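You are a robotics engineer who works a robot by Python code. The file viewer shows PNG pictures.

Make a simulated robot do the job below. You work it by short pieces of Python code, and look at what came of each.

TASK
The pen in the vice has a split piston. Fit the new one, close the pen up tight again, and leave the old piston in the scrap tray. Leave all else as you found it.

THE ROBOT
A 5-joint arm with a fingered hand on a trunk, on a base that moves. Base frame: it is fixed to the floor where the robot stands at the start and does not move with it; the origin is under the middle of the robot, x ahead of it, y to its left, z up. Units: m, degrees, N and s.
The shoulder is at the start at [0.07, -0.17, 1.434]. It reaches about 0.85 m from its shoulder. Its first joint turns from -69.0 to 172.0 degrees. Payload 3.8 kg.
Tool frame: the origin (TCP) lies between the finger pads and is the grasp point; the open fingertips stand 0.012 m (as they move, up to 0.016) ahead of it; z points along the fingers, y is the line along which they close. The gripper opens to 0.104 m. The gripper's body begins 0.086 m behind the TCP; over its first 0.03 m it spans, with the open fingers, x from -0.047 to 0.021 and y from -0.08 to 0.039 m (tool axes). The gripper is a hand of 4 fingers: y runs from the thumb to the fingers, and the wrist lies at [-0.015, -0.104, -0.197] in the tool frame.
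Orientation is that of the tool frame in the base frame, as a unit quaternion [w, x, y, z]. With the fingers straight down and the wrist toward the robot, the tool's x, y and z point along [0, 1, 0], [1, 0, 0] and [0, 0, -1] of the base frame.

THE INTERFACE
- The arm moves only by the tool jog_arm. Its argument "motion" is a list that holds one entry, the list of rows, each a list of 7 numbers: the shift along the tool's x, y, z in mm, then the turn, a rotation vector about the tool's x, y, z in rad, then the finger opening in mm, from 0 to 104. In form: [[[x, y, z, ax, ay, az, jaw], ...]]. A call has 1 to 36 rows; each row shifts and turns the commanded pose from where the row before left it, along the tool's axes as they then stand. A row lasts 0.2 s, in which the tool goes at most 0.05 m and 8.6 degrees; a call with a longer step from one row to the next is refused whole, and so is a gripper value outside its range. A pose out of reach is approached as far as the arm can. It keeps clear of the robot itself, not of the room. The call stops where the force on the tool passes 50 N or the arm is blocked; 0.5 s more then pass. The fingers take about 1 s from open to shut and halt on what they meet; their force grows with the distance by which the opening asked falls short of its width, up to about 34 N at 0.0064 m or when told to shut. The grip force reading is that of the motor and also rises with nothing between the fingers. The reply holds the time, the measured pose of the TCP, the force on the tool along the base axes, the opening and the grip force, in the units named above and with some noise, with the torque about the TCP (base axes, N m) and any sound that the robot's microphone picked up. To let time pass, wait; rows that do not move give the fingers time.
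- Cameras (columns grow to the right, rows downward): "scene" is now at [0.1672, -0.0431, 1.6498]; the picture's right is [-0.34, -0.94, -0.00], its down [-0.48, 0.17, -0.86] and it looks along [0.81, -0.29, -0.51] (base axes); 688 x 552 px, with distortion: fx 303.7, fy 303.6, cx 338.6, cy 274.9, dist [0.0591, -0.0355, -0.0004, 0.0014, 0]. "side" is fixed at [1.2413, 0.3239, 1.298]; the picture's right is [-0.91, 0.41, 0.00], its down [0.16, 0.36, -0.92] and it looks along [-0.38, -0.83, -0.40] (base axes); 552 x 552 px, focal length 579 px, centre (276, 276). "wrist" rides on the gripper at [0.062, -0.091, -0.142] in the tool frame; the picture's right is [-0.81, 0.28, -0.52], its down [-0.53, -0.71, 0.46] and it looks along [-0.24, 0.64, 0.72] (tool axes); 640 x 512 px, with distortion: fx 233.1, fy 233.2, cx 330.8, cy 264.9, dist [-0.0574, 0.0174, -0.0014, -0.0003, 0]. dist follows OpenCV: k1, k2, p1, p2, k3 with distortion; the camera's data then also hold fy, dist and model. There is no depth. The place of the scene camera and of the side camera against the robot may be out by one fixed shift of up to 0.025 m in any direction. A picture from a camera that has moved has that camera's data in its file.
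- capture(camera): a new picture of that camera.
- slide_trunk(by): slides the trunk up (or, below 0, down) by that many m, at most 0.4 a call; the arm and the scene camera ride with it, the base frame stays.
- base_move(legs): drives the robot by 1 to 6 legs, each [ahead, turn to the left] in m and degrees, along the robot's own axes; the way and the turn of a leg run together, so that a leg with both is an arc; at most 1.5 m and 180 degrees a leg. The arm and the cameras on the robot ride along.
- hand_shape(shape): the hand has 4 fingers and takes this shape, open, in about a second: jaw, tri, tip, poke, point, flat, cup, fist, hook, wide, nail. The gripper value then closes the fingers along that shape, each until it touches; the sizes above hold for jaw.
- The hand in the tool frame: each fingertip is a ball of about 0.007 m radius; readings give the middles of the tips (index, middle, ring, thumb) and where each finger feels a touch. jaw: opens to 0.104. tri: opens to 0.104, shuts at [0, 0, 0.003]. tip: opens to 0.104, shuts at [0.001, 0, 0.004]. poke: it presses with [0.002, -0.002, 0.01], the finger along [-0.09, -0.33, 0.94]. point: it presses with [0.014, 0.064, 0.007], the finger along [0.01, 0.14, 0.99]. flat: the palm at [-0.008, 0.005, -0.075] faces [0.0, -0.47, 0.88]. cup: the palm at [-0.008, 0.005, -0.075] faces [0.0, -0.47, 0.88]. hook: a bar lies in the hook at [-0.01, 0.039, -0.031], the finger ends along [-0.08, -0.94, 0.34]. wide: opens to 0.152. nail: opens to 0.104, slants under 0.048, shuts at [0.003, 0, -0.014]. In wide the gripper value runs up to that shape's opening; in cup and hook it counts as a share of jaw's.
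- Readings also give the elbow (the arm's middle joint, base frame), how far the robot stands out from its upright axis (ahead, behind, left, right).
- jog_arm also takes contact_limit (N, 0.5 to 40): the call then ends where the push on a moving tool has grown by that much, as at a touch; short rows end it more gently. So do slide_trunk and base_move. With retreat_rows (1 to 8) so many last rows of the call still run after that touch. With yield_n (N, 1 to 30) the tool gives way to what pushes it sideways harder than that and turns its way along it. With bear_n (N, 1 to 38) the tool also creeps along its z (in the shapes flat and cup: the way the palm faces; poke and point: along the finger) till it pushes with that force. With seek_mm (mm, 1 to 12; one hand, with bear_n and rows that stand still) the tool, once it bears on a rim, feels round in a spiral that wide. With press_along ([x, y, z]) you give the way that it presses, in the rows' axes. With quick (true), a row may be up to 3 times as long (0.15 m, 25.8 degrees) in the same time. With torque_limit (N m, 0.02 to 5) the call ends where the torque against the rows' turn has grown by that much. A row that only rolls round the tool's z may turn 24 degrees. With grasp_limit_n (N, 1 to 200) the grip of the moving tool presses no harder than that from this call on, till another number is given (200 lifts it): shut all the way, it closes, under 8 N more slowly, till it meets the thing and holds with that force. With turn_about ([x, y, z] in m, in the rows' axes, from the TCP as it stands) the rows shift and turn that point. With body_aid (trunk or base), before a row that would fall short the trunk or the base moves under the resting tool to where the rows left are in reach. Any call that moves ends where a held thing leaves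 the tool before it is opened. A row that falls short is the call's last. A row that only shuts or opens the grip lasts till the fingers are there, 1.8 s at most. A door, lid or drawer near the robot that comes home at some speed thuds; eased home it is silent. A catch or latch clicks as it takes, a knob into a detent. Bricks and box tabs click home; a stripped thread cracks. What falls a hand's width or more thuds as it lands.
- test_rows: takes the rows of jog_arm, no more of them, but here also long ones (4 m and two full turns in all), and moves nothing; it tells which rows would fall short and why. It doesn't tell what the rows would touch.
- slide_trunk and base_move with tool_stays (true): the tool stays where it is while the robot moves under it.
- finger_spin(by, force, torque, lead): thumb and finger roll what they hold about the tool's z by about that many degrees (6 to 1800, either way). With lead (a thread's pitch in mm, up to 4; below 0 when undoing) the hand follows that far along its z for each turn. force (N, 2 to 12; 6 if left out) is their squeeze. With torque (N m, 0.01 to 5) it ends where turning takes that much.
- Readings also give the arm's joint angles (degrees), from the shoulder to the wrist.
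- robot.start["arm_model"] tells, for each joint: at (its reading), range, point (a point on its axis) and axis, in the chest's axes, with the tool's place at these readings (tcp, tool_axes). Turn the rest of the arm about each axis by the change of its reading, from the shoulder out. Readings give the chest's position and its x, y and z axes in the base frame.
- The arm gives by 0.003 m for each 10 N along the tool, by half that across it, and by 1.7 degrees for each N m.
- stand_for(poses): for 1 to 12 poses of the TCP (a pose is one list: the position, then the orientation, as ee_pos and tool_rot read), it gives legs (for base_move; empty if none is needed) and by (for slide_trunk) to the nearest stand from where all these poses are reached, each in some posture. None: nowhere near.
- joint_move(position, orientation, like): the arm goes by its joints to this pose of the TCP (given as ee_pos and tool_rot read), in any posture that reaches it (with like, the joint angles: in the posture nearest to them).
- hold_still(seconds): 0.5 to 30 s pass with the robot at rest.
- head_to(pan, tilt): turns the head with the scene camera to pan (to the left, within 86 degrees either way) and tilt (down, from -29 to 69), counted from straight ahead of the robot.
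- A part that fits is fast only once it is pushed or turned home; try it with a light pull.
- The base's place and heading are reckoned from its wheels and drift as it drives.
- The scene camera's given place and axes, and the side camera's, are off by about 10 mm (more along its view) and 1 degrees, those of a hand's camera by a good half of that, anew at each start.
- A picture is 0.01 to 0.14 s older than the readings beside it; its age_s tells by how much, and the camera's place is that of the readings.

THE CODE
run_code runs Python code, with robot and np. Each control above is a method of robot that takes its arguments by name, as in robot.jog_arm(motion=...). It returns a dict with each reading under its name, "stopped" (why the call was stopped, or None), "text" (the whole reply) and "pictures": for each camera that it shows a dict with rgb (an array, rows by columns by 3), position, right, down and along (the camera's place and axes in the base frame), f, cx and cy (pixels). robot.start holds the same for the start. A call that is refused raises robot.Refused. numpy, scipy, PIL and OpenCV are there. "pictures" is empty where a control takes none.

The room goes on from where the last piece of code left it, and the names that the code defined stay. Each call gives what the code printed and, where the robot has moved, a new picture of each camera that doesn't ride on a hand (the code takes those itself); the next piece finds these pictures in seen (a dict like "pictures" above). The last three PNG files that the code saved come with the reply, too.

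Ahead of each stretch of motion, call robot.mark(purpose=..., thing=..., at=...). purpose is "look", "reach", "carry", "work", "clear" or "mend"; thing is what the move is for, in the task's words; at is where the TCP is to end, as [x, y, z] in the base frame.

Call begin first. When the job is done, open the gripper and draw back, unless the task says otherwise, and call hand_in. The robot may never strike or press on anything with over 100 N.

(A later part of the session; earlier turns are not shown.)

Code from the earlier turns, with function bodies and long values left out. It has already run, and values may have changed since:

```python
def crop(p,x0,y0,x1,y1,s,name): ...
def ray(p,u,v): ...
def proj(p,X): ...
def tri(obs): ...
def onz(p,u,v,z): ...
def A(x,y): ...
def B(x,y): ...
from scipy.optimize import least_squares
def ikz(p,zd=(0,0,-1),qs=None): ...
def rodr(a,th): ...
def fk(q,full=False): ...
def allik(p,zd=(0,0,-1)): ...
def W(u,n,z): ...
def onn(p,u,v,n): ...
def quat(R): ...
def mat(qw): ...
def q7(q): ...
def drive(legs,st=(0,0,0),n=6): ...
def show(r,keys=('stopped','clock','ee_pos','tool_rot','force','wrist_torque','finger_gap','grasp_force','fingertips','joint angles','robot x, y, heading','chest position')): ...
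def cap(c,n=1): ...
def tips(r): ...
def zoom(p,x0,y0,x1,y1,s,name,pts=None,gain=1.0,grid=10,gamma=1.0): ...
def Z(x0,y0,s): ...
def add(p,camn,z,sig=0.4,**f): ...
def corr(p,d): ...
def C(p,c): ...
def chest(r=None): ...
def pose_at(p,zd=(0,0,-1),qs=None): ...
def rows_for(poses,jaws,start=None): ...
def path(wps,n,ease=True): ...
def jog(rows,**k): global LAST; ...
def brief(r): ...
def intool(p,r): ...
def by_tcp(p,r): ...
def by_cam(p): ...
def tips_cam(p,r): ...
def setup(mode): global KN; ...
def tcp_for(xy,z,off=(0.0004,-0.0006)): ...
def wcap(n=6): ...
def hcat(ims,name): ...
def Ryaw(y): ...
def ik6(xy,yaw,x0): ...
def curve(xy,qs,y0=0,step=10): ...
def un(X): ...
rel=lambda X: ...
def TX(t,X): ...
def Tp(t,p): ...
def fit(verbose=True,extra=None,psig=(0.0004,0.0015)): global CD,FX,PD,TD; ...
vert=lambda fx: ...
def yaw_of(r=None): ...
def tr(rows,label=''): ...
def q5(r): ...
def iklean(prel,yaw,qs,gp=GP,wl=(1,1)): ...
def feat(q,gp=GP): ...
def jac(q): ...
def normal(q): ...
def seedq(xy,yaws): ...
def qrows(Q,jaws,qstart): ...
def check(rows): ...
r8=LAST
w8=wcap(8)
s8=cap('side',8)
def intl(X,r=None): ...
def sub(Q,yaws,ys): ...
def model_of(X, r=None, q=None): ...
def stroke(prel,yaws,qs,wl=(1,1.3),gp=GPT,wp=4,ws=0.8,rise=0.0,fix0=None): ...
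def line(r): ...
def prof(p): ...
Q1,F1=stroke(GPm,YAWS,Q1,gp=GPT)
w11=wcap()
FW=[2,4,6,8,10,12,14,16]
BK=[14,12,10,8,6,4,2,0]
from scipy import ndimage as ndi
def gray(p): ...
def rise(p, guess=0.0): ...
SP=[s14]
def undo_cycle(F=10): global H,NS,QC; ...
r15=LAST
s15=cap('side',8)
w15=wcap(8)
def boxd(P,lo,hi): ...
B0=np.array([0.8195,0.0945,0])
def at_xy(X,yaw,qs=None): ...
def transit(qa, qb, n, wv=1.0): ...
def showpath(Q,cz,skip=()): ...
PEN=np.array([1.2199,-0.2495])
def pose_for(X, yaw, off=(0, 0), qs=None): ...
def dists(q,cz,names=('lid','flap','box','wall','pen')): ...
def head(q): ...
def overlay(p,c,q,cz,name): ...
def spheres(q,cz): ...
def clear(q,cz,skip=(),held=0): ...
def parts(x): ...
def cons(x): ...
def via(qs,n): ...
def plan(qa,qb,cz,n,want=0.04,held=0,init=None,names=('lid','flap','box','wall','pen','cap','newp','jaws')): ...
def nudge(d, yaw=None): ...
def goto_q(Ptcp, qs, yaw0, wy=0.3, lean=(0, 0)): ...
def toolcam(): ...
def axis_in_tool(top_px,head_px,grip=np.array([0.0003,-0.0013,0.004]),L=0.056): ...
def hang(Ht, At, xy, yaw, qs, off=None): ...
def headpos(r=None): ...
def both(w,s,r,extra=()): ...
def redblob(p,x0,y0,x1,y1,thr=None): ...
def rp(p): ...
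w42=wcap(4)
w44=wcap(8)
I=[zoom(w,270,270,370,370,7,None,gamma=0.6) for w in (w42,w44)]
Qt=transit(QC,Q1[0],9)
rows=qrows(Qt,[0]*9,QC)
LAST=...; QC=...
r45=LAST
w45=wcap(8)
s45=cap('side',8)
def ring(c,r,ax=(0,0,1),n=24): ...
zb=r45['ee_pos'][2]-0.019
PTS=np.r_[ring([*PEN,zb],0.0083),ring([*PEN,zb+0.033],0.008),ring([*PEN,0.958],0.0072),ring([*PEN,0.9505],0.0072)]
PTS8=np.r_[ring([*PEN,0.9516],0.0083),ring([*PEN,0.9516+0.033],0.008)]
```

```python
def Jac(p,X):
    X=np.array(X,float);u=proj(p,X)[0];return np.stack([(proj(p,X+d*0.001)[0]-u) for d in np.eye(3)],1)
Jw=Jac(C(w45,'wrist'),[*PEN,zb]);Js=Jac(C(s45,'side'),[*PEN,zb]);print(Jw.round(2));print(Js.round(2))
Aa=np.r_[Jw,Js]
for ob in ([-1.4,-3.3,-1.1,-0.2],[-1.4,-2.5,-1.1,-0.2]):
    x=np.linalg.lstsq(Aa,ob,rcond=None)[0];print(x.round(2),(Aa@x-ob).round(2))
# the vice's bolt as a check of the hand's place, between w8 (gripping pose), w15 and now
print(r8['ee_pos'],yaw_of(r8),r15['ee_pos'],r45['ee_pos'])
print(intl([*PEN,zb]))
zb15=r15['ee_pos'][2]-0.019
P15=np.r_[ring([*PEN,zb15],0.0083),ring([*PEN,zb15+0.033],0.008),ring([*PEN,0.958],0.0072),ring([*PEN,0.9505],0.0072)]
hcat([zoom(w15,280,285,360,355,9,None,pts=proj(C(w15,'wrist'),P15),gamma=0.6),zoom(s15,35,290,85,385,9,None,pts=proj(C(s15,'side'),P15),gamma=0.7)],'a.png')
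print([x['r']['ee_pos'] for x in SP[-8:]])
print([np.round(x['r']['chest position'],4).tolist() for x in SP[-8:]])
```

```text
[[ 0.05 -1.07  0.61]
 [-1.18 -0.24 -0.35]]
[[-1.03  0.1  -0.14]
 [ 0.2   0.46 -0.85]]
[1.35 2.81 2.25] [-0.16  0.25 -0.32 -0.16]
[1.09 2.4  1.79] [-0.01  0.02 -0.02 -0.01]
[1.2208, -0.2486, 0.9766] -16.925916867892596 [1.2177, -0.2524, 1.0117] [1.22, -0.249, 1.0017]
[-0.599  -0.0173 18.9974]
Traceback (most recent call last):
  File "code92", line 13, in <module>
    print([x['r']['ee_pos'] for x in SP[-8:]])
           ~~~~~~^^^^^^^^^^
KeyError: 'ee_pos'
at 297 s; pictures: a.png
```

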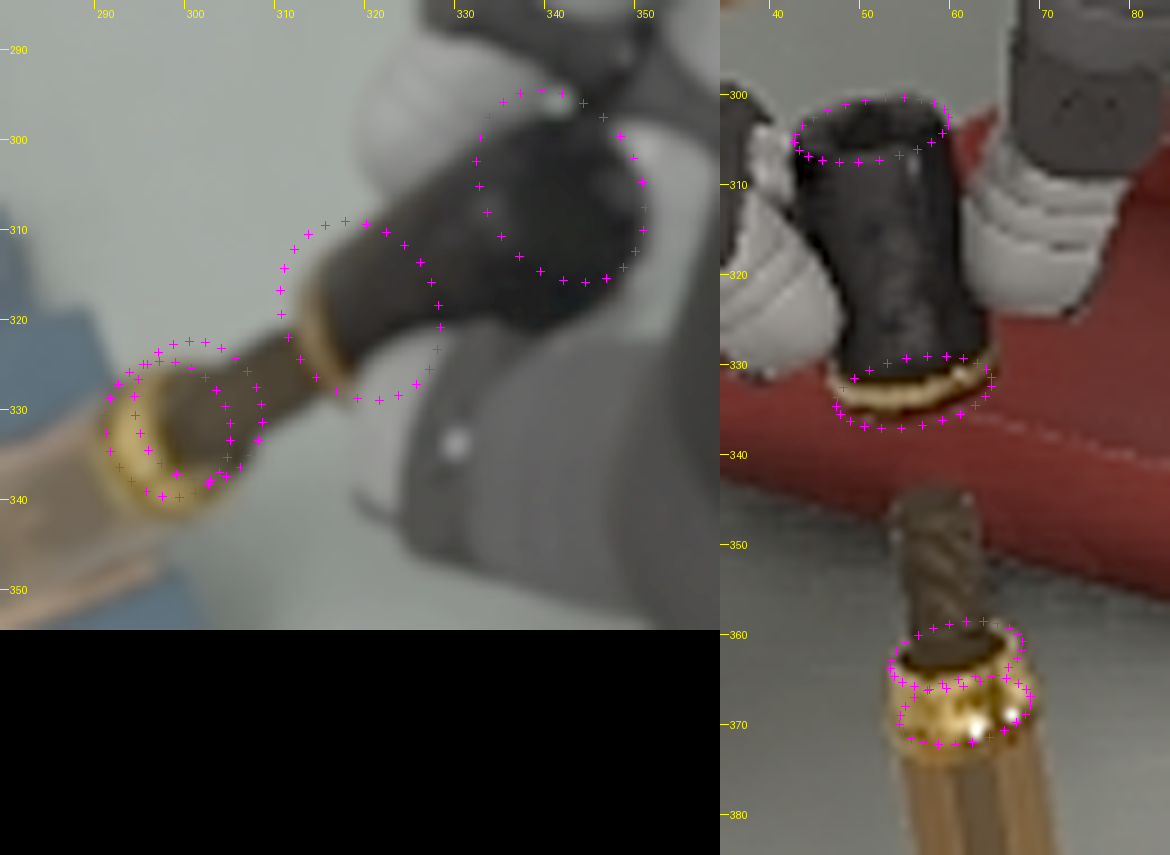

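```python
def edge(p,u,v,n,rad=2.5,sign=1,ch=None):
    # place of the steepest rise (sign=1) of brightness along n, near (u,v)
    G=p['rgb'].astype(float);G=G.mean(2) if ch is None else G@np.array(ch)
    t=np.arange(-rad-1,rad+1.01,0.1);n=np.array(n,float)/np.linalg.norm(n);tt=np.array([-n[1],n[0]])
    pr=np.mean([ndi.map_coordinates(G,[v+t*n[1]+k*tt[1],u+t*n[0]+k*tt[0]],order=3) for k in (-1,0,1)],0)
    g=ndi.gaussian_filter1d(pr,4,order=1)*sign;g[:10]=g[-10:]=-1e9;i=g.argmax();return np.array([u,v])+t[i]*n
def capdist(p,uv,c,a,r,L,b=0.001):
    # least signed distance (mm) of the pixel's ray from a cylinder with slightly rounded rims
    o,d=ray(p,*uv);t0=(c-o)@d;t=t0+np.linspace(-0.04,0.04,1601);X=o+t[:,None]*d-c
    h=X@a;rr=np.linalg.norm(X-h[:,None]*a,axis=1);q=np.stack([rr-(r-b),np.abs(h-L/2)-(L/2-b)],1)
    return 1000*(np.linalg.norm(np.maximum(q,0),axis=1)+np.minimum(q.max(1),0)-b).min()
E={}
E['s8']=[edge(s8,*x) for x in [(49.8,347,(-1,.15)),(50.5,352,(-1,.15)),(51.3,357,(-1,.15)),(52,362,(-1,.15)),(66.3,344,(1,-.15)),(67,349,(1,-.15)),(68,356,(1,-.15)),(68.8,361,(1,-.15))]]
E['w8']=[edge(w8,*x) for x in [(318,314.5,(-.5,-.87)),(324,311,(-.5,-.87)),(330,307.3,(-.5,-.87)),(347,308,(.8,-.6)),(349,314,(1,0)),(348,320,(.9,.4)),(343,324.7,(.45,.9)),(337,327.5,(.42,.9)),(331,330,(.42,.9))]]
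E['s45']=[edge(s45,*x) for x in [(59.6,316,(1,-.15)),(60.6,320,(1,-.15)),(44,314,(-1,-.2))]]
E['w45']=[edge(w45,*x) for x in [(317.5,311,(-.55,-.84)),(320.5,308.7,(-.55,-.84)),(326,303.7,(-.55,-.84)),(331,300.5,(-.55,-.84)),(350,302,(.8,-.6)),(352,308,(1,0)),(351,314,(.9,.4)),(347,318,(.45,.9)),(342,320.3,(.42,.9))]]
hcat([zoom(w8,300,285,360,345,11,None,pts=E['w8'],gamma=0.6),zoom(w45,300,285,360,345,11,None,pts=E['w45'],gamma=0.6)],'a.png')
hcat([zoom(s8,40,325,80,380,15,None,pts=E['s8'],gamma=0.6),zoom(s45,35,300,75,355,15,None,pts=E['s45'],gamma=0.6)],'b.png')
up=np.array([0,0,1.])
def f(x): return [capdist(C(p,c),uv,np.array([x[0],x[1],0.9516]),up,x[2],x[3]) for p,c,k in((s8,'side','s8'),(w8,'wrist','w8')) for uv in E[k]]
s=least_squares(f,[*PEN,0.008,0.032],diff_step=None,x_scale=0.001,jac='3-point');print(s.x,s.fun.round(2));REFC=s.x
# band's centre in the side pictures, by matching
def band(p,u0,v0):
    fb=lambda I:I[...,0].astype(float)-0.6*I[...,2]
    uu,vv=np.meshgrid(np.arange(50.5,71.1,0.5),np.arange(-4,0.6,0.5));vb=369.2-0.022*(uu-57.5)**2
    ref=ndi.map_coordinates(fb(s8['rgb']),[vb+vv,uu],order=3);G=ndi.spline_filter(fb(p['rgb']));best=(-1,)
    for du in np.arange(u0-2.5,u0+2.5,0.1):
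        for dv in np.arange(v0-2.5,v0+2.5,0.1):
            c=np.corrcoef(ndi.map_coordinates(G,[vb+vv+dv,uu+du],order=3,prefilter=False).ravel(),ref.ravel())[0,1]
            if c>best[0]: best=(c,du,dv)
    return np.round(best,2)
b45=band(s45,-5,-26);print(b45)
```

```text
[ 1.22   -0.249   0.0084  0.0324] [-0.24  0.08  0.21  0.16 -0.08  0.05  0.08  0.21 -0.09 -0.11 -0.07  0.11
  0.16 -0.42 -0.03  0.08 -0.08]
[  0.95  -5.1  -25.8 ]
at 297 s; pictures: a.png, b.png
```

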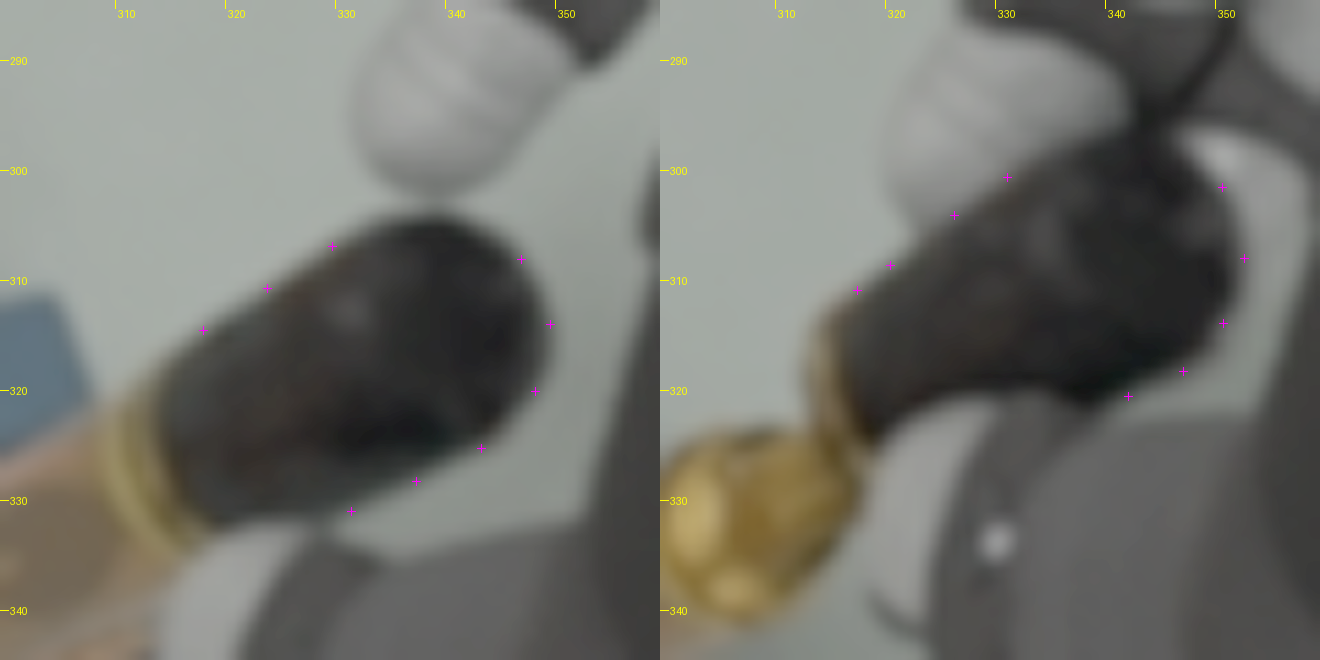

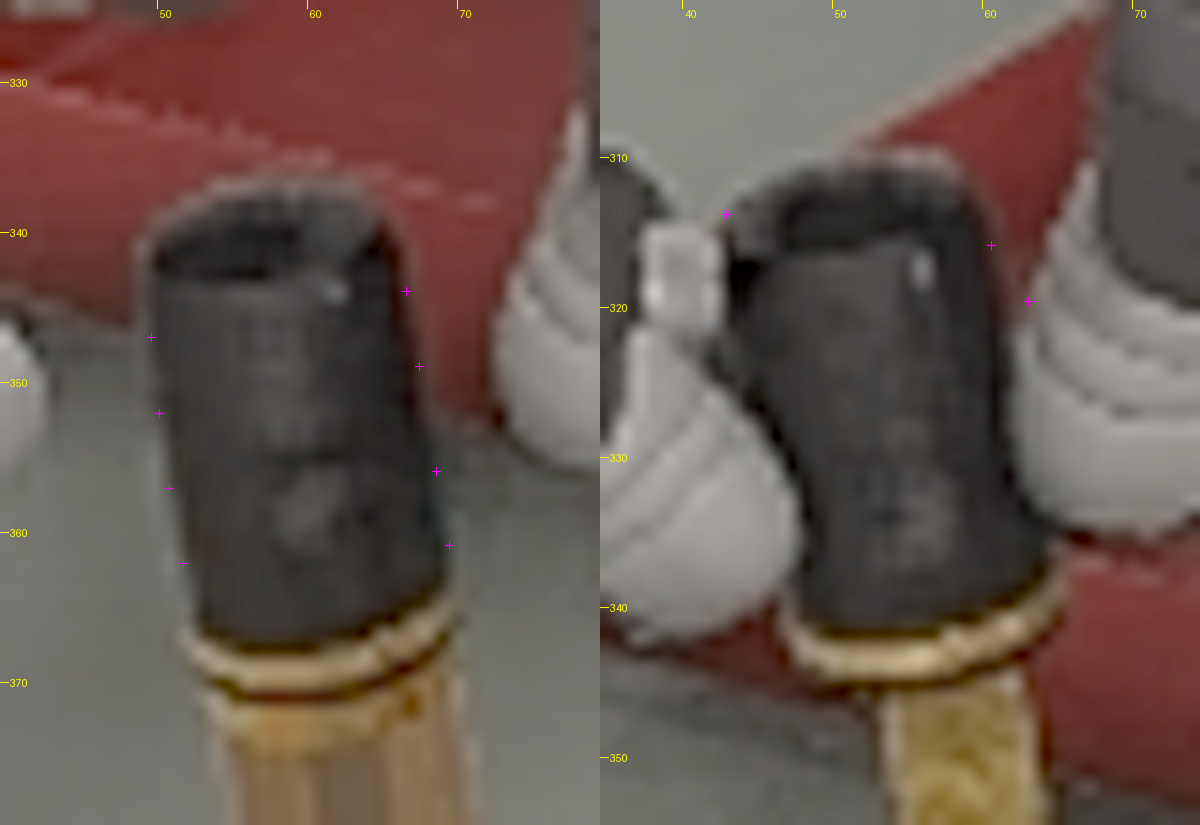

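```python
E['s45']=[E['s45'][0],E['s45'][2]]
c0=np.array([REFC[0],REFC[1],0.9516]);u0=proj(C(s8,'side'),c0+[0,0,0.001])[0]
def fitcap(w,s,Ew,Es,b,x0):
    def f(x):
        a=np.array([x[3],x[4],1.]);a/=np.linalg.norm(a);c=x[:3]
        o=[capdist(C(w,'wrist'),uv,c,a,REFC[2],REFC[3]) for uv in Ew]+[0.7*capdist(C(s,'side'),uv,c,a,REFC[2],REFC[3]) for uv in Es]
        return np.r_[o,1.5*(proj(C(s,'side'),c+0.001*a)[0]-u0-b[1:]),x[3:]*2]
    s_=least_squares(f,x0,x_scale=[.001]*3+[.03]*2,jac='3-point');return s_.x,s_.fun
x,fu=fitcap(w45,s45,E['w45'],E['s45'],b45,np.r_[PEN,zb,0,0]);print(x.round(4),np.degrees(x[3:]).round(1),fu.round(2))
print('bottom off the axis, mm',((x[:2]-REFC[:2])*1000).round(2), 'in tool',intl(x[:3]).round(1))
CAPX=x
def blob(p,u,v,r=5):
    G=p['rgb'].astype(float)[...,0];ys,xs=np.mgrid[int(v)-r:int(v)+r+1,int(u)-r:int(u)+r+1];g=G[ys,xs];g=np.clip(g-np.percentile(g,55),0,None)*((xs-u)**2+(ys-v)**2<=r*r)
    return (g*xs).sum()/g.sum(),(g*ys).sum()/g.sum()
for w,u,v in((w8,285.5,307),(w45,279.3,313),(w15,275,315)):
    uv=blob(w,u,v,6);print(np.round(uv,1),onz(C(w,'wrist'),*uv,0.856).round(4))
```

```text
[ 1.2208 -0.2478  0.9834  0.033   0.0177] [1.9 1. ] [-0.02 -0.01  0.02 -0.12  0.19 -0.04 -0.47  0.38 -0.05  0.09  0.25 -0.02
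 -0.07  0.07  0.04]
bottom off the axis, mm [0.9  1.14] in tool [ 1.3  0.4 18.3]
[286.4 307.7] [ 1.2704 -0.2516  0.856 ]
[279.5 313. ] [ 1.2703 -0.2523  0.856 ]
[275.  314.5] [ 1.2694 -0.2523  0.856 ]
at 297 s; pictures: none, as the robot has not moved
```

```python
R_=mat(r45['tool_rot']);Ht=R_.T@(CAPX[:3]-np.array(r45['ee_pos']));At=R_.T@np.r_[CAPX[3:],1];At/=np.linalg.norm(At)
P_,Rm=fk(QC);hb=(P_+Rm@Ht)
off_=CAPX[:2]+[0.0001,0.0005]-B0[:2]-hb[:2]
Ah=At*0.7+0.3*(R_.T@up);Ah/=np.linalg.norm(Ah)
qh,zh,er=hang(Ht,Ah,REFC[:2],-17,QC,off=off_);print(qh.round(1),(zh-hb[2])*1000,er,feat(qh,np.zeros(3)).round(1),feat(QC,np.zeros(3)).round(1))
qn_,dzn=nudge([-0.001,-0.0015]);print(qn_.round(1),dzn)
```

```text
[-57.9 118.6 128.4 -49.1 133.3] 7.406769771907074 5.551115123125783e-13 [ 399.2 -346.2 -375.6  -17.     1.3    1.3] [ 400.7 -344.3 -383.   -17.     0.1    0.3]
[-61.  123.5 127.1 -49.2 137.8] -0.0019583803512574494
at 297 s; pictures: none, as the robot has not moved
```

```python
r=jog(qrows([qn_],[0],QC),grasp_limit_n=7.5);QC=qn_.copy();line(r)
LAST=robot.slide_trunk(by=-0.019,contact_limit=3);line(LAST);print(LAST['chest position'],LAST['text'][:200])
LAST=robot.hold_still(seconds=0.5);line(LAST);print(LAST['chest position'])
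r46=LAST;w46=wcap(8);s46=cap('side',8)
hcat([zoom(w,290,285,360,350,9,None,gamma=0.6) for w in (w8,w46)],'a.png')
hcat([zoom(s,35,320,85,385,12,None,gamma=0.7) for s in (s8,s46)],'b.png')
print(intl([*PEN,0.96]))
```

```text
-17.2 None [1.2196, -0.2504, 0.9997] [0.0, 0.3, 0.4] [0.01, 0.0, -0.01] 7.3 0.0101 [[0.0066, 0.0085, 0.0038], [-0.004, 0.0067, 0.0038], None, [0.0011, -0.0086, 0.0026]] {}
-17.2 None [1.218, -0.2508, 0.9816] [0.0, 0.3, 0.7] [0.0, 0.01, -0.01] 7.1 0.0112 [[0.0063, 0.0079, 0.0043], [-0.0045, 0.0059, 0.003], None, [0.0013, -0.0098, 0.0025]] {}
[0.819, 0.0953, 1.366] clock: 299.2
ee_pos: [1.218, -0.2508, 0.9816]
tool_rot: [0.0, 0.805, 0.594, 0.0]
force: [0.0, 0.3, 0.7]
wrist_torque: [0.0, 0.01, -0.01]
finger_gap: 0.0112
grasp_force: 7.1
shape: tri
fingertips: [[0.
-17.2 None [1.2179, -0.2507, 0.9817] [0.4, 0.0, -1.0] [0.03, 0.0, -0.03] 7.1 0.0112 [[0.0072, 0.0075, 0.0045], [-0.0041, 0.0057, 0.0033], None, [0.001, -0.0095, 0.0025]] {'mean force': [-0.04, -0.22, 0.01]}
[0.819, 0.0953, 1.366]
[ 1.6758  1.5663 21.7041]
at 300 s; pictures: scene, side, a.png, b.png
```

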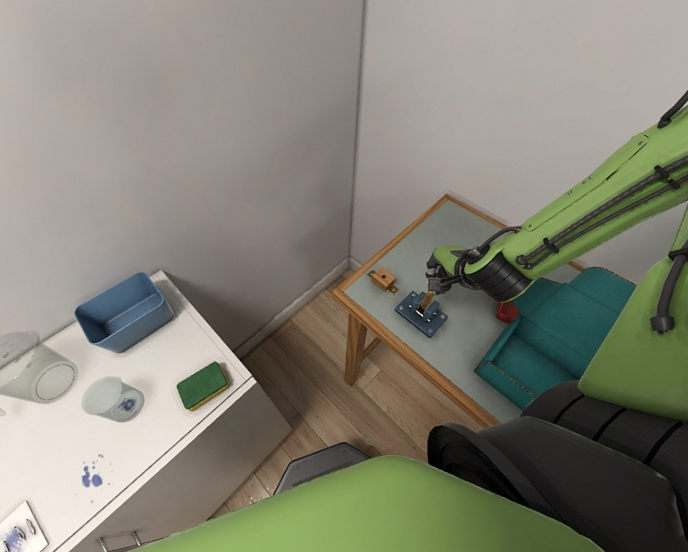

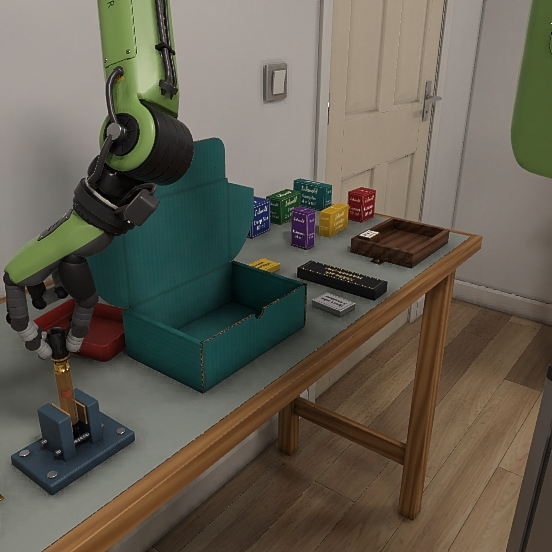

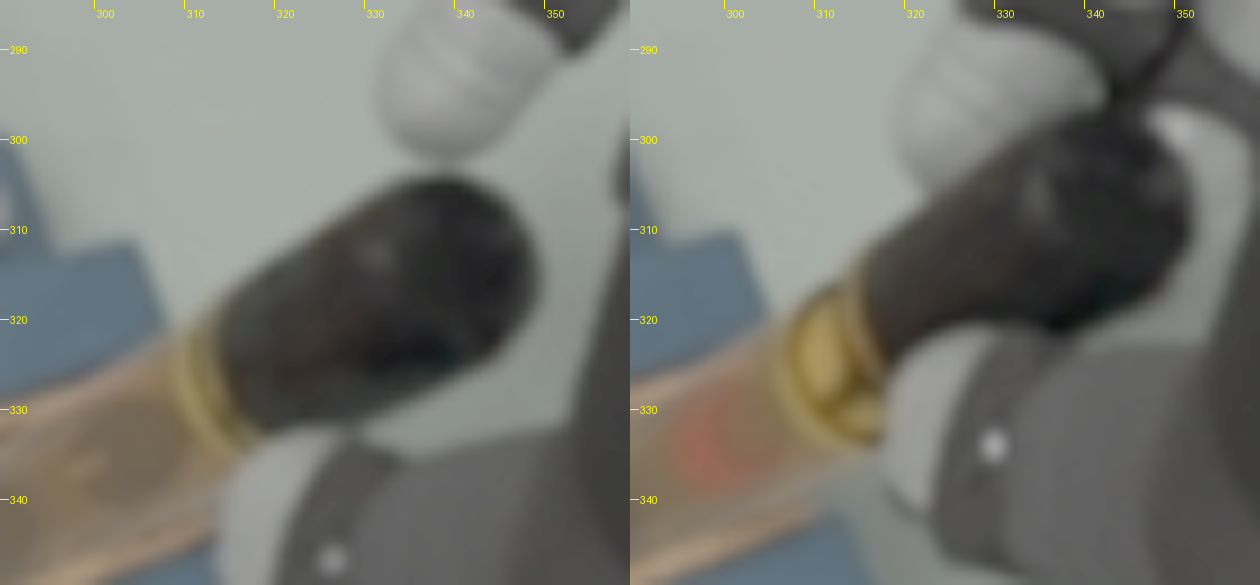

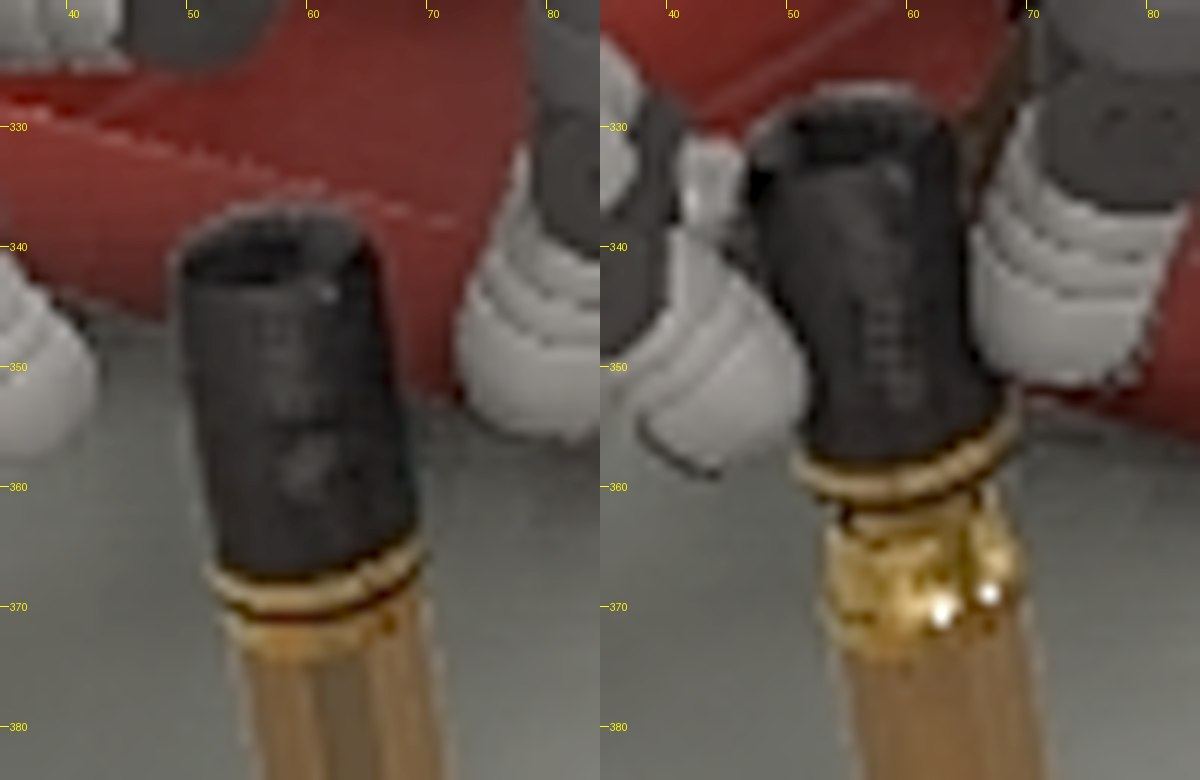

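```python
b46=band(s46,-1.5,-9.3);print(b46)
Ew=[edge(w46,*x) for x in [(317.5,311,(-.55,-.84)),(320.5,308.7,(-.55,-.84)),(326,303.7,(-.55,-.84)),(331,300.5,(-.55,-.84)),(350,302,(.8,-.6)),(352,308,(1,0)),(351,314,(.9,.4)),(347,318,(.45,.9)),(342,320.3,(.42,.9))]]
Es=[edge(s46,*x,rad=1.5) for x in [(63.8,332,(1,-.15)),(47,331,(-1,-.2))]]
x,fu=fitcap(w46,s46,Ew,Es,b46,np.r_[PEN,0.963,0,0]);print(x.round(4),np.degrees(x[3:]).round(1),fu.round(2))
print('bottom off the axis, mm',((x[:2]-REFC[:2])*1000).round(2), 'in tool',intl(x[:3]).round(1))
uv=blob(w46,283,307,6);print(np.round(uv,1),onz(C(w46,'wrist'),*uv,0.856).round(4))
print(rise(s46,10.5))
```

```text
[ 0.97 -1.5  -9.3 ]
[ 1.2199 -0.2508  0.9619  0.0107  0.0343] [0.6 2. ] [-0.   -0.03  0.08  0.07  0.33  0.07 -0.35  0.28  0.08 -0.   -0.27 -0.01
 -0.01  0.02  0.07]
bottom off the axis, mm [-0.05 -1.81] in tool [ 0.5  1.9 19.8]
[284.  306.6] [ 1.2692 -0.2525  0.856 ]
(np.float64(11.4), np.float64(0.978))
at 300 s; pictures: none, as the robot has not moved
```

```python
LAST=robot.slide_trunk(by=-0.0085,contact_limit=3);line(LAST);print(LAST['chest position'])
r47=LAST;w47=wcap(8);s47=cap('side',8)
hcat([zoom(w,290,285,360,350,9,None,gamma=0.6) for w in (w46,w47)],'a.png')
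hcat([zoom(s,35,320,85,385,12,None,gamma=0.7) for s in (SP[-1],s47)],'b.png')
print(intl([*PEN,0.96]),rise(s47,4),band(s47,-0.6,-3.5),band(SP[-1],-0.6,-3.5))
```

```text
-17.0 the force on the tool changed by as much as was asked; the commanded pose is now the measured one [1.2195, -0.2508, 0.974] [0.0, -2.2, -0.8] [0.0, -0.02, -0.01] 7.2 0.0105 [[0.0057, 0.0067, 0.0025], [-0.0041, 0.0059, 0.0047], None, [0.0009, -0.0095, 0.0034]] {}
[0.8185, 0.094, 1.3568]
[ 1.3093 -0.0699 14.0047] (np.float64(4.82), np.float64(0.986)) [ 0.98 -0.8  -3.9 ] [ 0.93  0.   -3.5 ]
at 301 s; pictures: scene, side, a.png, b.png
```

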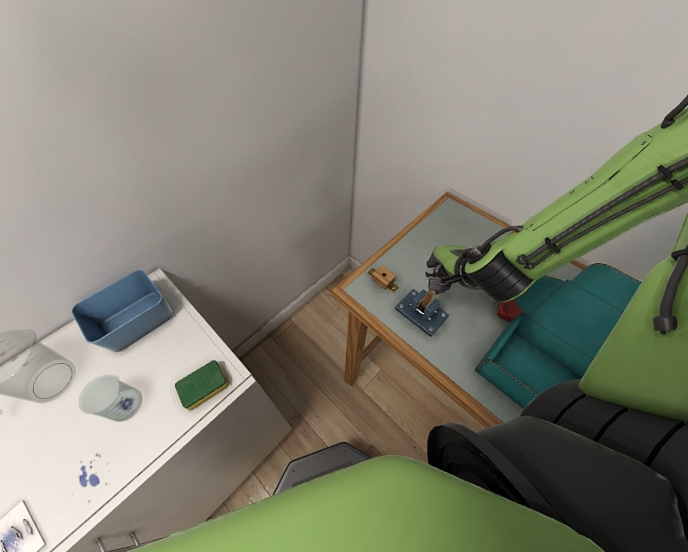

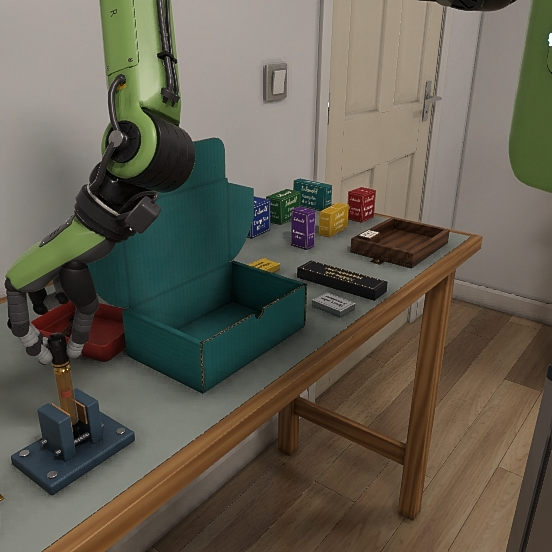

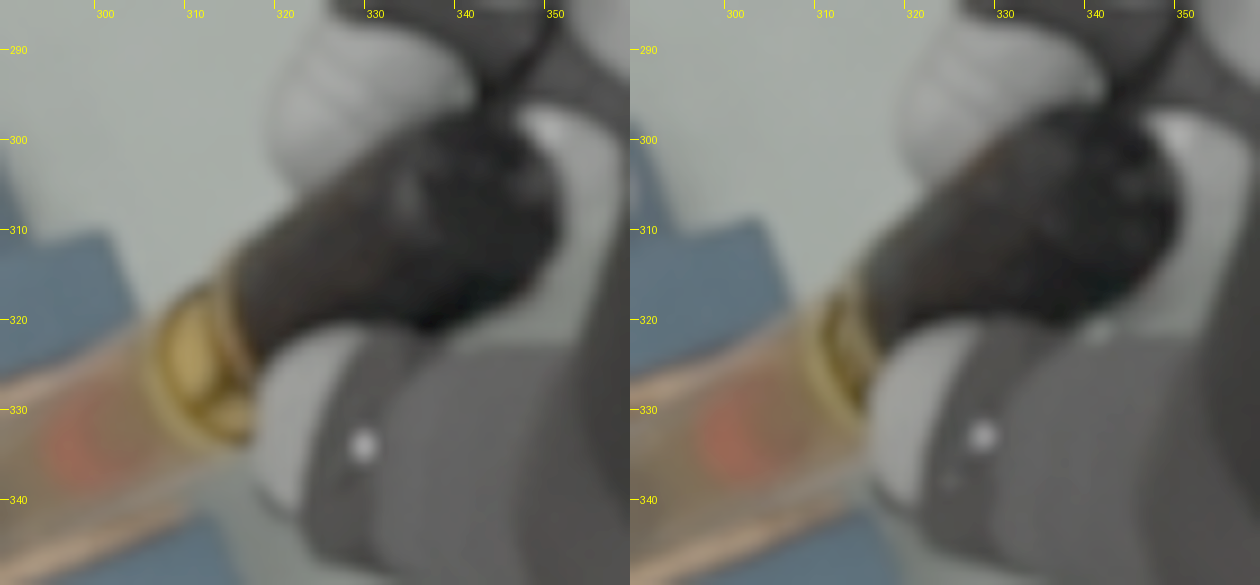

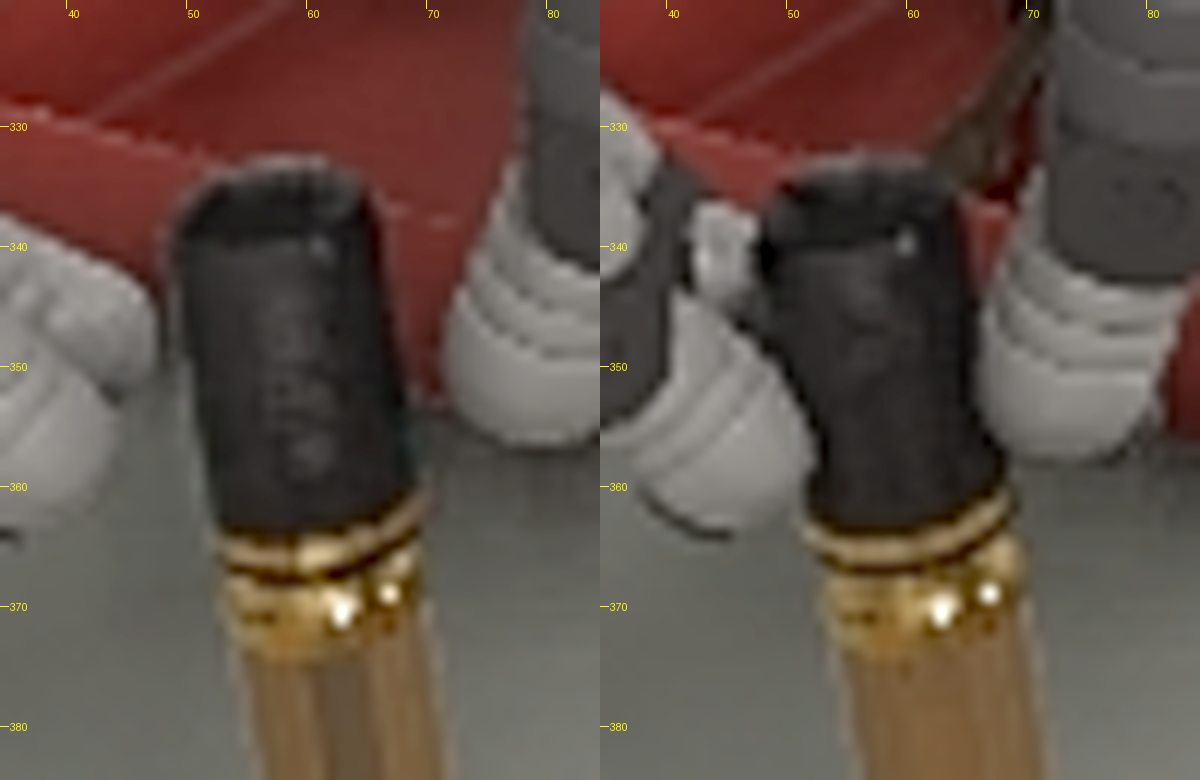

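```python
print(q5(LAST),QC.round(1),(feat(q5(LAST),np.zeros(3))-feat(QC,np.zeros(3))).round(2))
robot.mark(purpose='work',thing='end cap of the pen',at=[float(PEN[0]),float(PEN[1]),0.975])
NT=0;TP=[];H=4.5
def do_cycle(F=10,**k):
    global QC,H,NT
    idx=FW+[16]+BK
    rows=qrows(np.r_[[QC],Q1[idx]],[26]*9+[0]*9,QC)
    r=jog(rows,grasp_limit_n=F,**k);QC=Q1[0].copy();NT+=1
    s=cap('side',4);TP.append(s);h=rise(s,H-0.5);H=h[0]
    print(NT,r['clock'],float(h[0]),float(h[1]),intl([*PEN,0.972]).round(1),end=' ');line(r)
    return r
for i in range(2):
    r=do_cycle()
    if r['stopped']: break
w48=wcap(6)
hcat([zoom(s,35,320,85,385,9,None,gamma=0.7) for s in (s47,TP[0],TP[-1])],'b.png')
hcat([zoom(w,290,285,360,350,9,None,gamma=0.6) for w in (w47,w48)],'a.png')
```

```text
[-60.7 123.3 127.3 -49.5 137.7] [-61.  123.5 127.1 -49.2 137.8] [ 0.86  0.28  1.72 -0.1   0.09  0.29]
1 307.1 3.9 0.983 [ 0.1 -0.7  5.8] -17.1 None [1.2205, -0.2498, 0.9778] [1.0, -1.0, 0.4] [-0.01, 0.0, 0.02] 6.9 0.0107 [[0.0046, 0.0064, 0.0038], [-0.0056, 0.0064, 0.005], None, [-0.0009, -0.0099, 0.0028]] {}
2 313.2 3.7 0.978 [-0.2  0.6  5.3] -17.1 None [1.2193, -0.2491, 0.9773] [-2.2, -0.1, 0.1] [0.0, 0.0, 0.03] 9.8 0.0089 [[0.0044, 0.006, 0.0038], [-0.0046, 0.0077, 0.0045], None, [-0.0008, -0.0084, 0.0024]] {}
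at 313 s; pictures: scene, side, b.png, a.png
```

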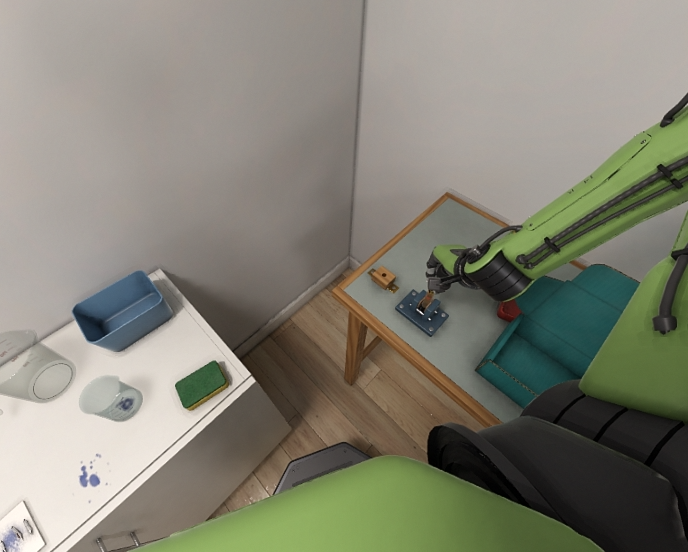

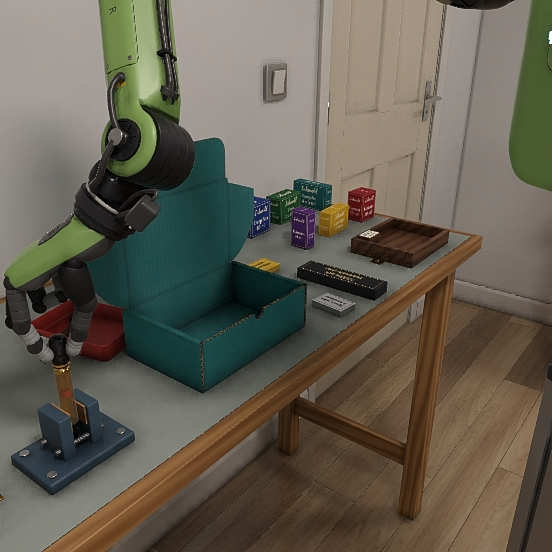

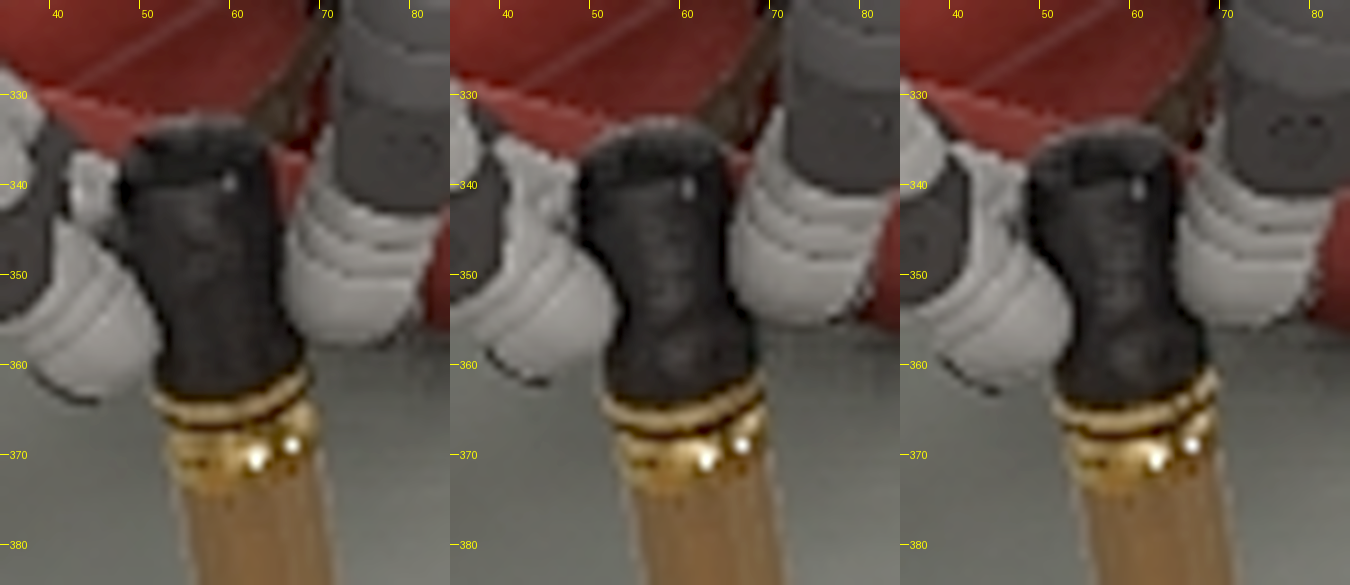

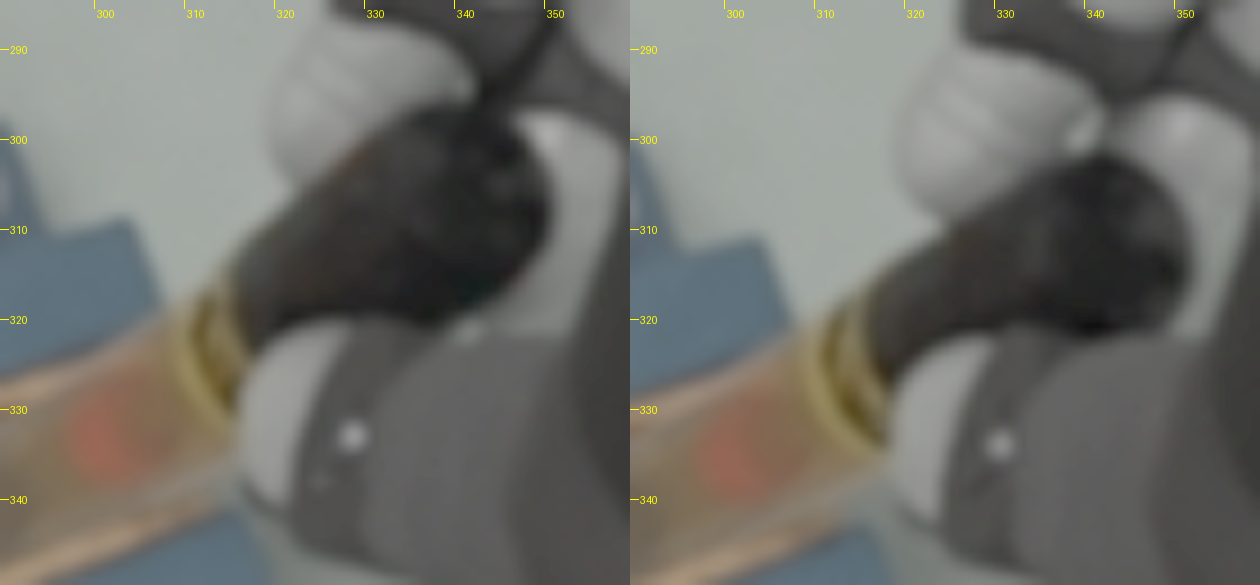

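```python
for i in range(9):
    h0=H;r=do_cycle()
    if r['stopped'] or np.linalg.norm(intl([*PEN,0.972])[:2])>2.5 or sum(t is not None for t in r['touch'])<3: break
    if i>=2 and rise(TP[-4],H)[0]-H<0.25: print('not sinking');break
hcat([zoom(s,35,320,85,385,9,None,gamma=0.7) for s in (TP[1],TP[-1],s8)],'b.png')
```

```text
3 319.3 3.58 0.984 [-0.2  0.5  5.5] -17.4 None [1.2194, -0.2492, 0.9775] [-1.8, -1.9, -0.2] [-0.02, 0.03, 0.01] 10.0 0.0064 [[0.0062, 0.0053, 0.0043], [-0.006, 0.0065, 0.0045], None, [0.0, -0.009, 0.0031]] {}
4 325.0 3.5 0.97 [0.  1.2 5.3] -17.2 None [1.2187, -0.2492, 0.9773] [-2.6, 0.4, 0.2] [0.05, 0.05, -0.01] 10.5 0.008 [[0.0057, 0.0071, 0.0035], [-0.0061, 0.0071, 0.0036], None, [-0.0005, -0.0076, 0.0025]] {}
5 330.6 3.26 0.976 [0.1 0.7 5.1] -17.4 None [1.2191, -0.2494, 0.9771] [-3.8, -1.7, 0.2] [0.0, 0.06, 0.02] 10.1 0.0074 [[0.0074, 0.0075, 0.0039], [-0.0057, 0.0071, 0.004], None, [-0.0005, -0.0092, 0.003]] {}
6 336.3 3.12 0.976 [-0.2  1.2  5.2] -17.4 None [1.2188, -0.249, 0.9772] [-3.5, 0.5, -0.1] [0.0, 0.03, 0.0] 10.0 0.0068 [[0.0059, 0.0075, 0.0034], [-0.0064, 0.0071, 0.0029], None, [-0.0014, -0.0083, 0.0041]] {}
7 342.4 2.96 0.97 [0.2 0.5 5.3] -16.9 None [1.2193, -0.2496, 0.9773] [-2.6, -0.1, -0.2] [0.04, -0.02, 0.0] 8.7 0.01 [[0.0067, 0.0065, 0.0042], [-0.0066, 0.0057, 0.004], None, [0.0001, -0.0087, 0.003]] {}
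8 348.1 2.84 0.957 [-1.3  0.   5.7] -17.4 None [1.2202, -0.2483, 0.9777] [-1.6, 0.5, -0.7] [0.02, 0.02, 0.03] 8.6 0.0088 [[0.0064, 0.0059, 0.0035], [-0.0066, 0.0062, 0.002], None, [0.0003, -0.0086, 0.0035]] {}
9 353.7 2.56 0.976 [-1.  -0.3  5.6] -17.2 None [1.2204, -0.2486, 0.9776] [-2.4, 1.3, 0.5] [0.01, 0.02, 0.06] 9.9 0.0095 [[0.0057, 0.0059, 0.0041], [-0.0053, 0.0063, 0.0035], None, [0.0001, -0.0087, 0.0027]] {}
10 359.5 2.46 0.994 [-0.9  0.2  5.3] -17.1 None [1.2199, -0.2486, 0.9773] [-3.6, 1.2, -0.1] [0.06, 0.0, 0.01] 9.9 0.0095 [[0.0057, 0.0069, 0.0048], [-0.0048, 0.0073, 0.0035], None, [-0.0012, -0.0092, 0.0025]] {}
11 365.5 2.34 0.988 [0.9 0.2 5.4] -17.3 None [1.2194, -0.2503, 0.9774] [-1.8, 0.7, 0.5] [0.04, 0.01, 0.02] 9.9 0.0111 [[0.0059, 0.0058, 0.004], [-0.0059, 0.0054, 0.0029], None, [0.0009, -0.0087, 0.0032]] {}
at 366 s; pictures: scene, side, b.png
```

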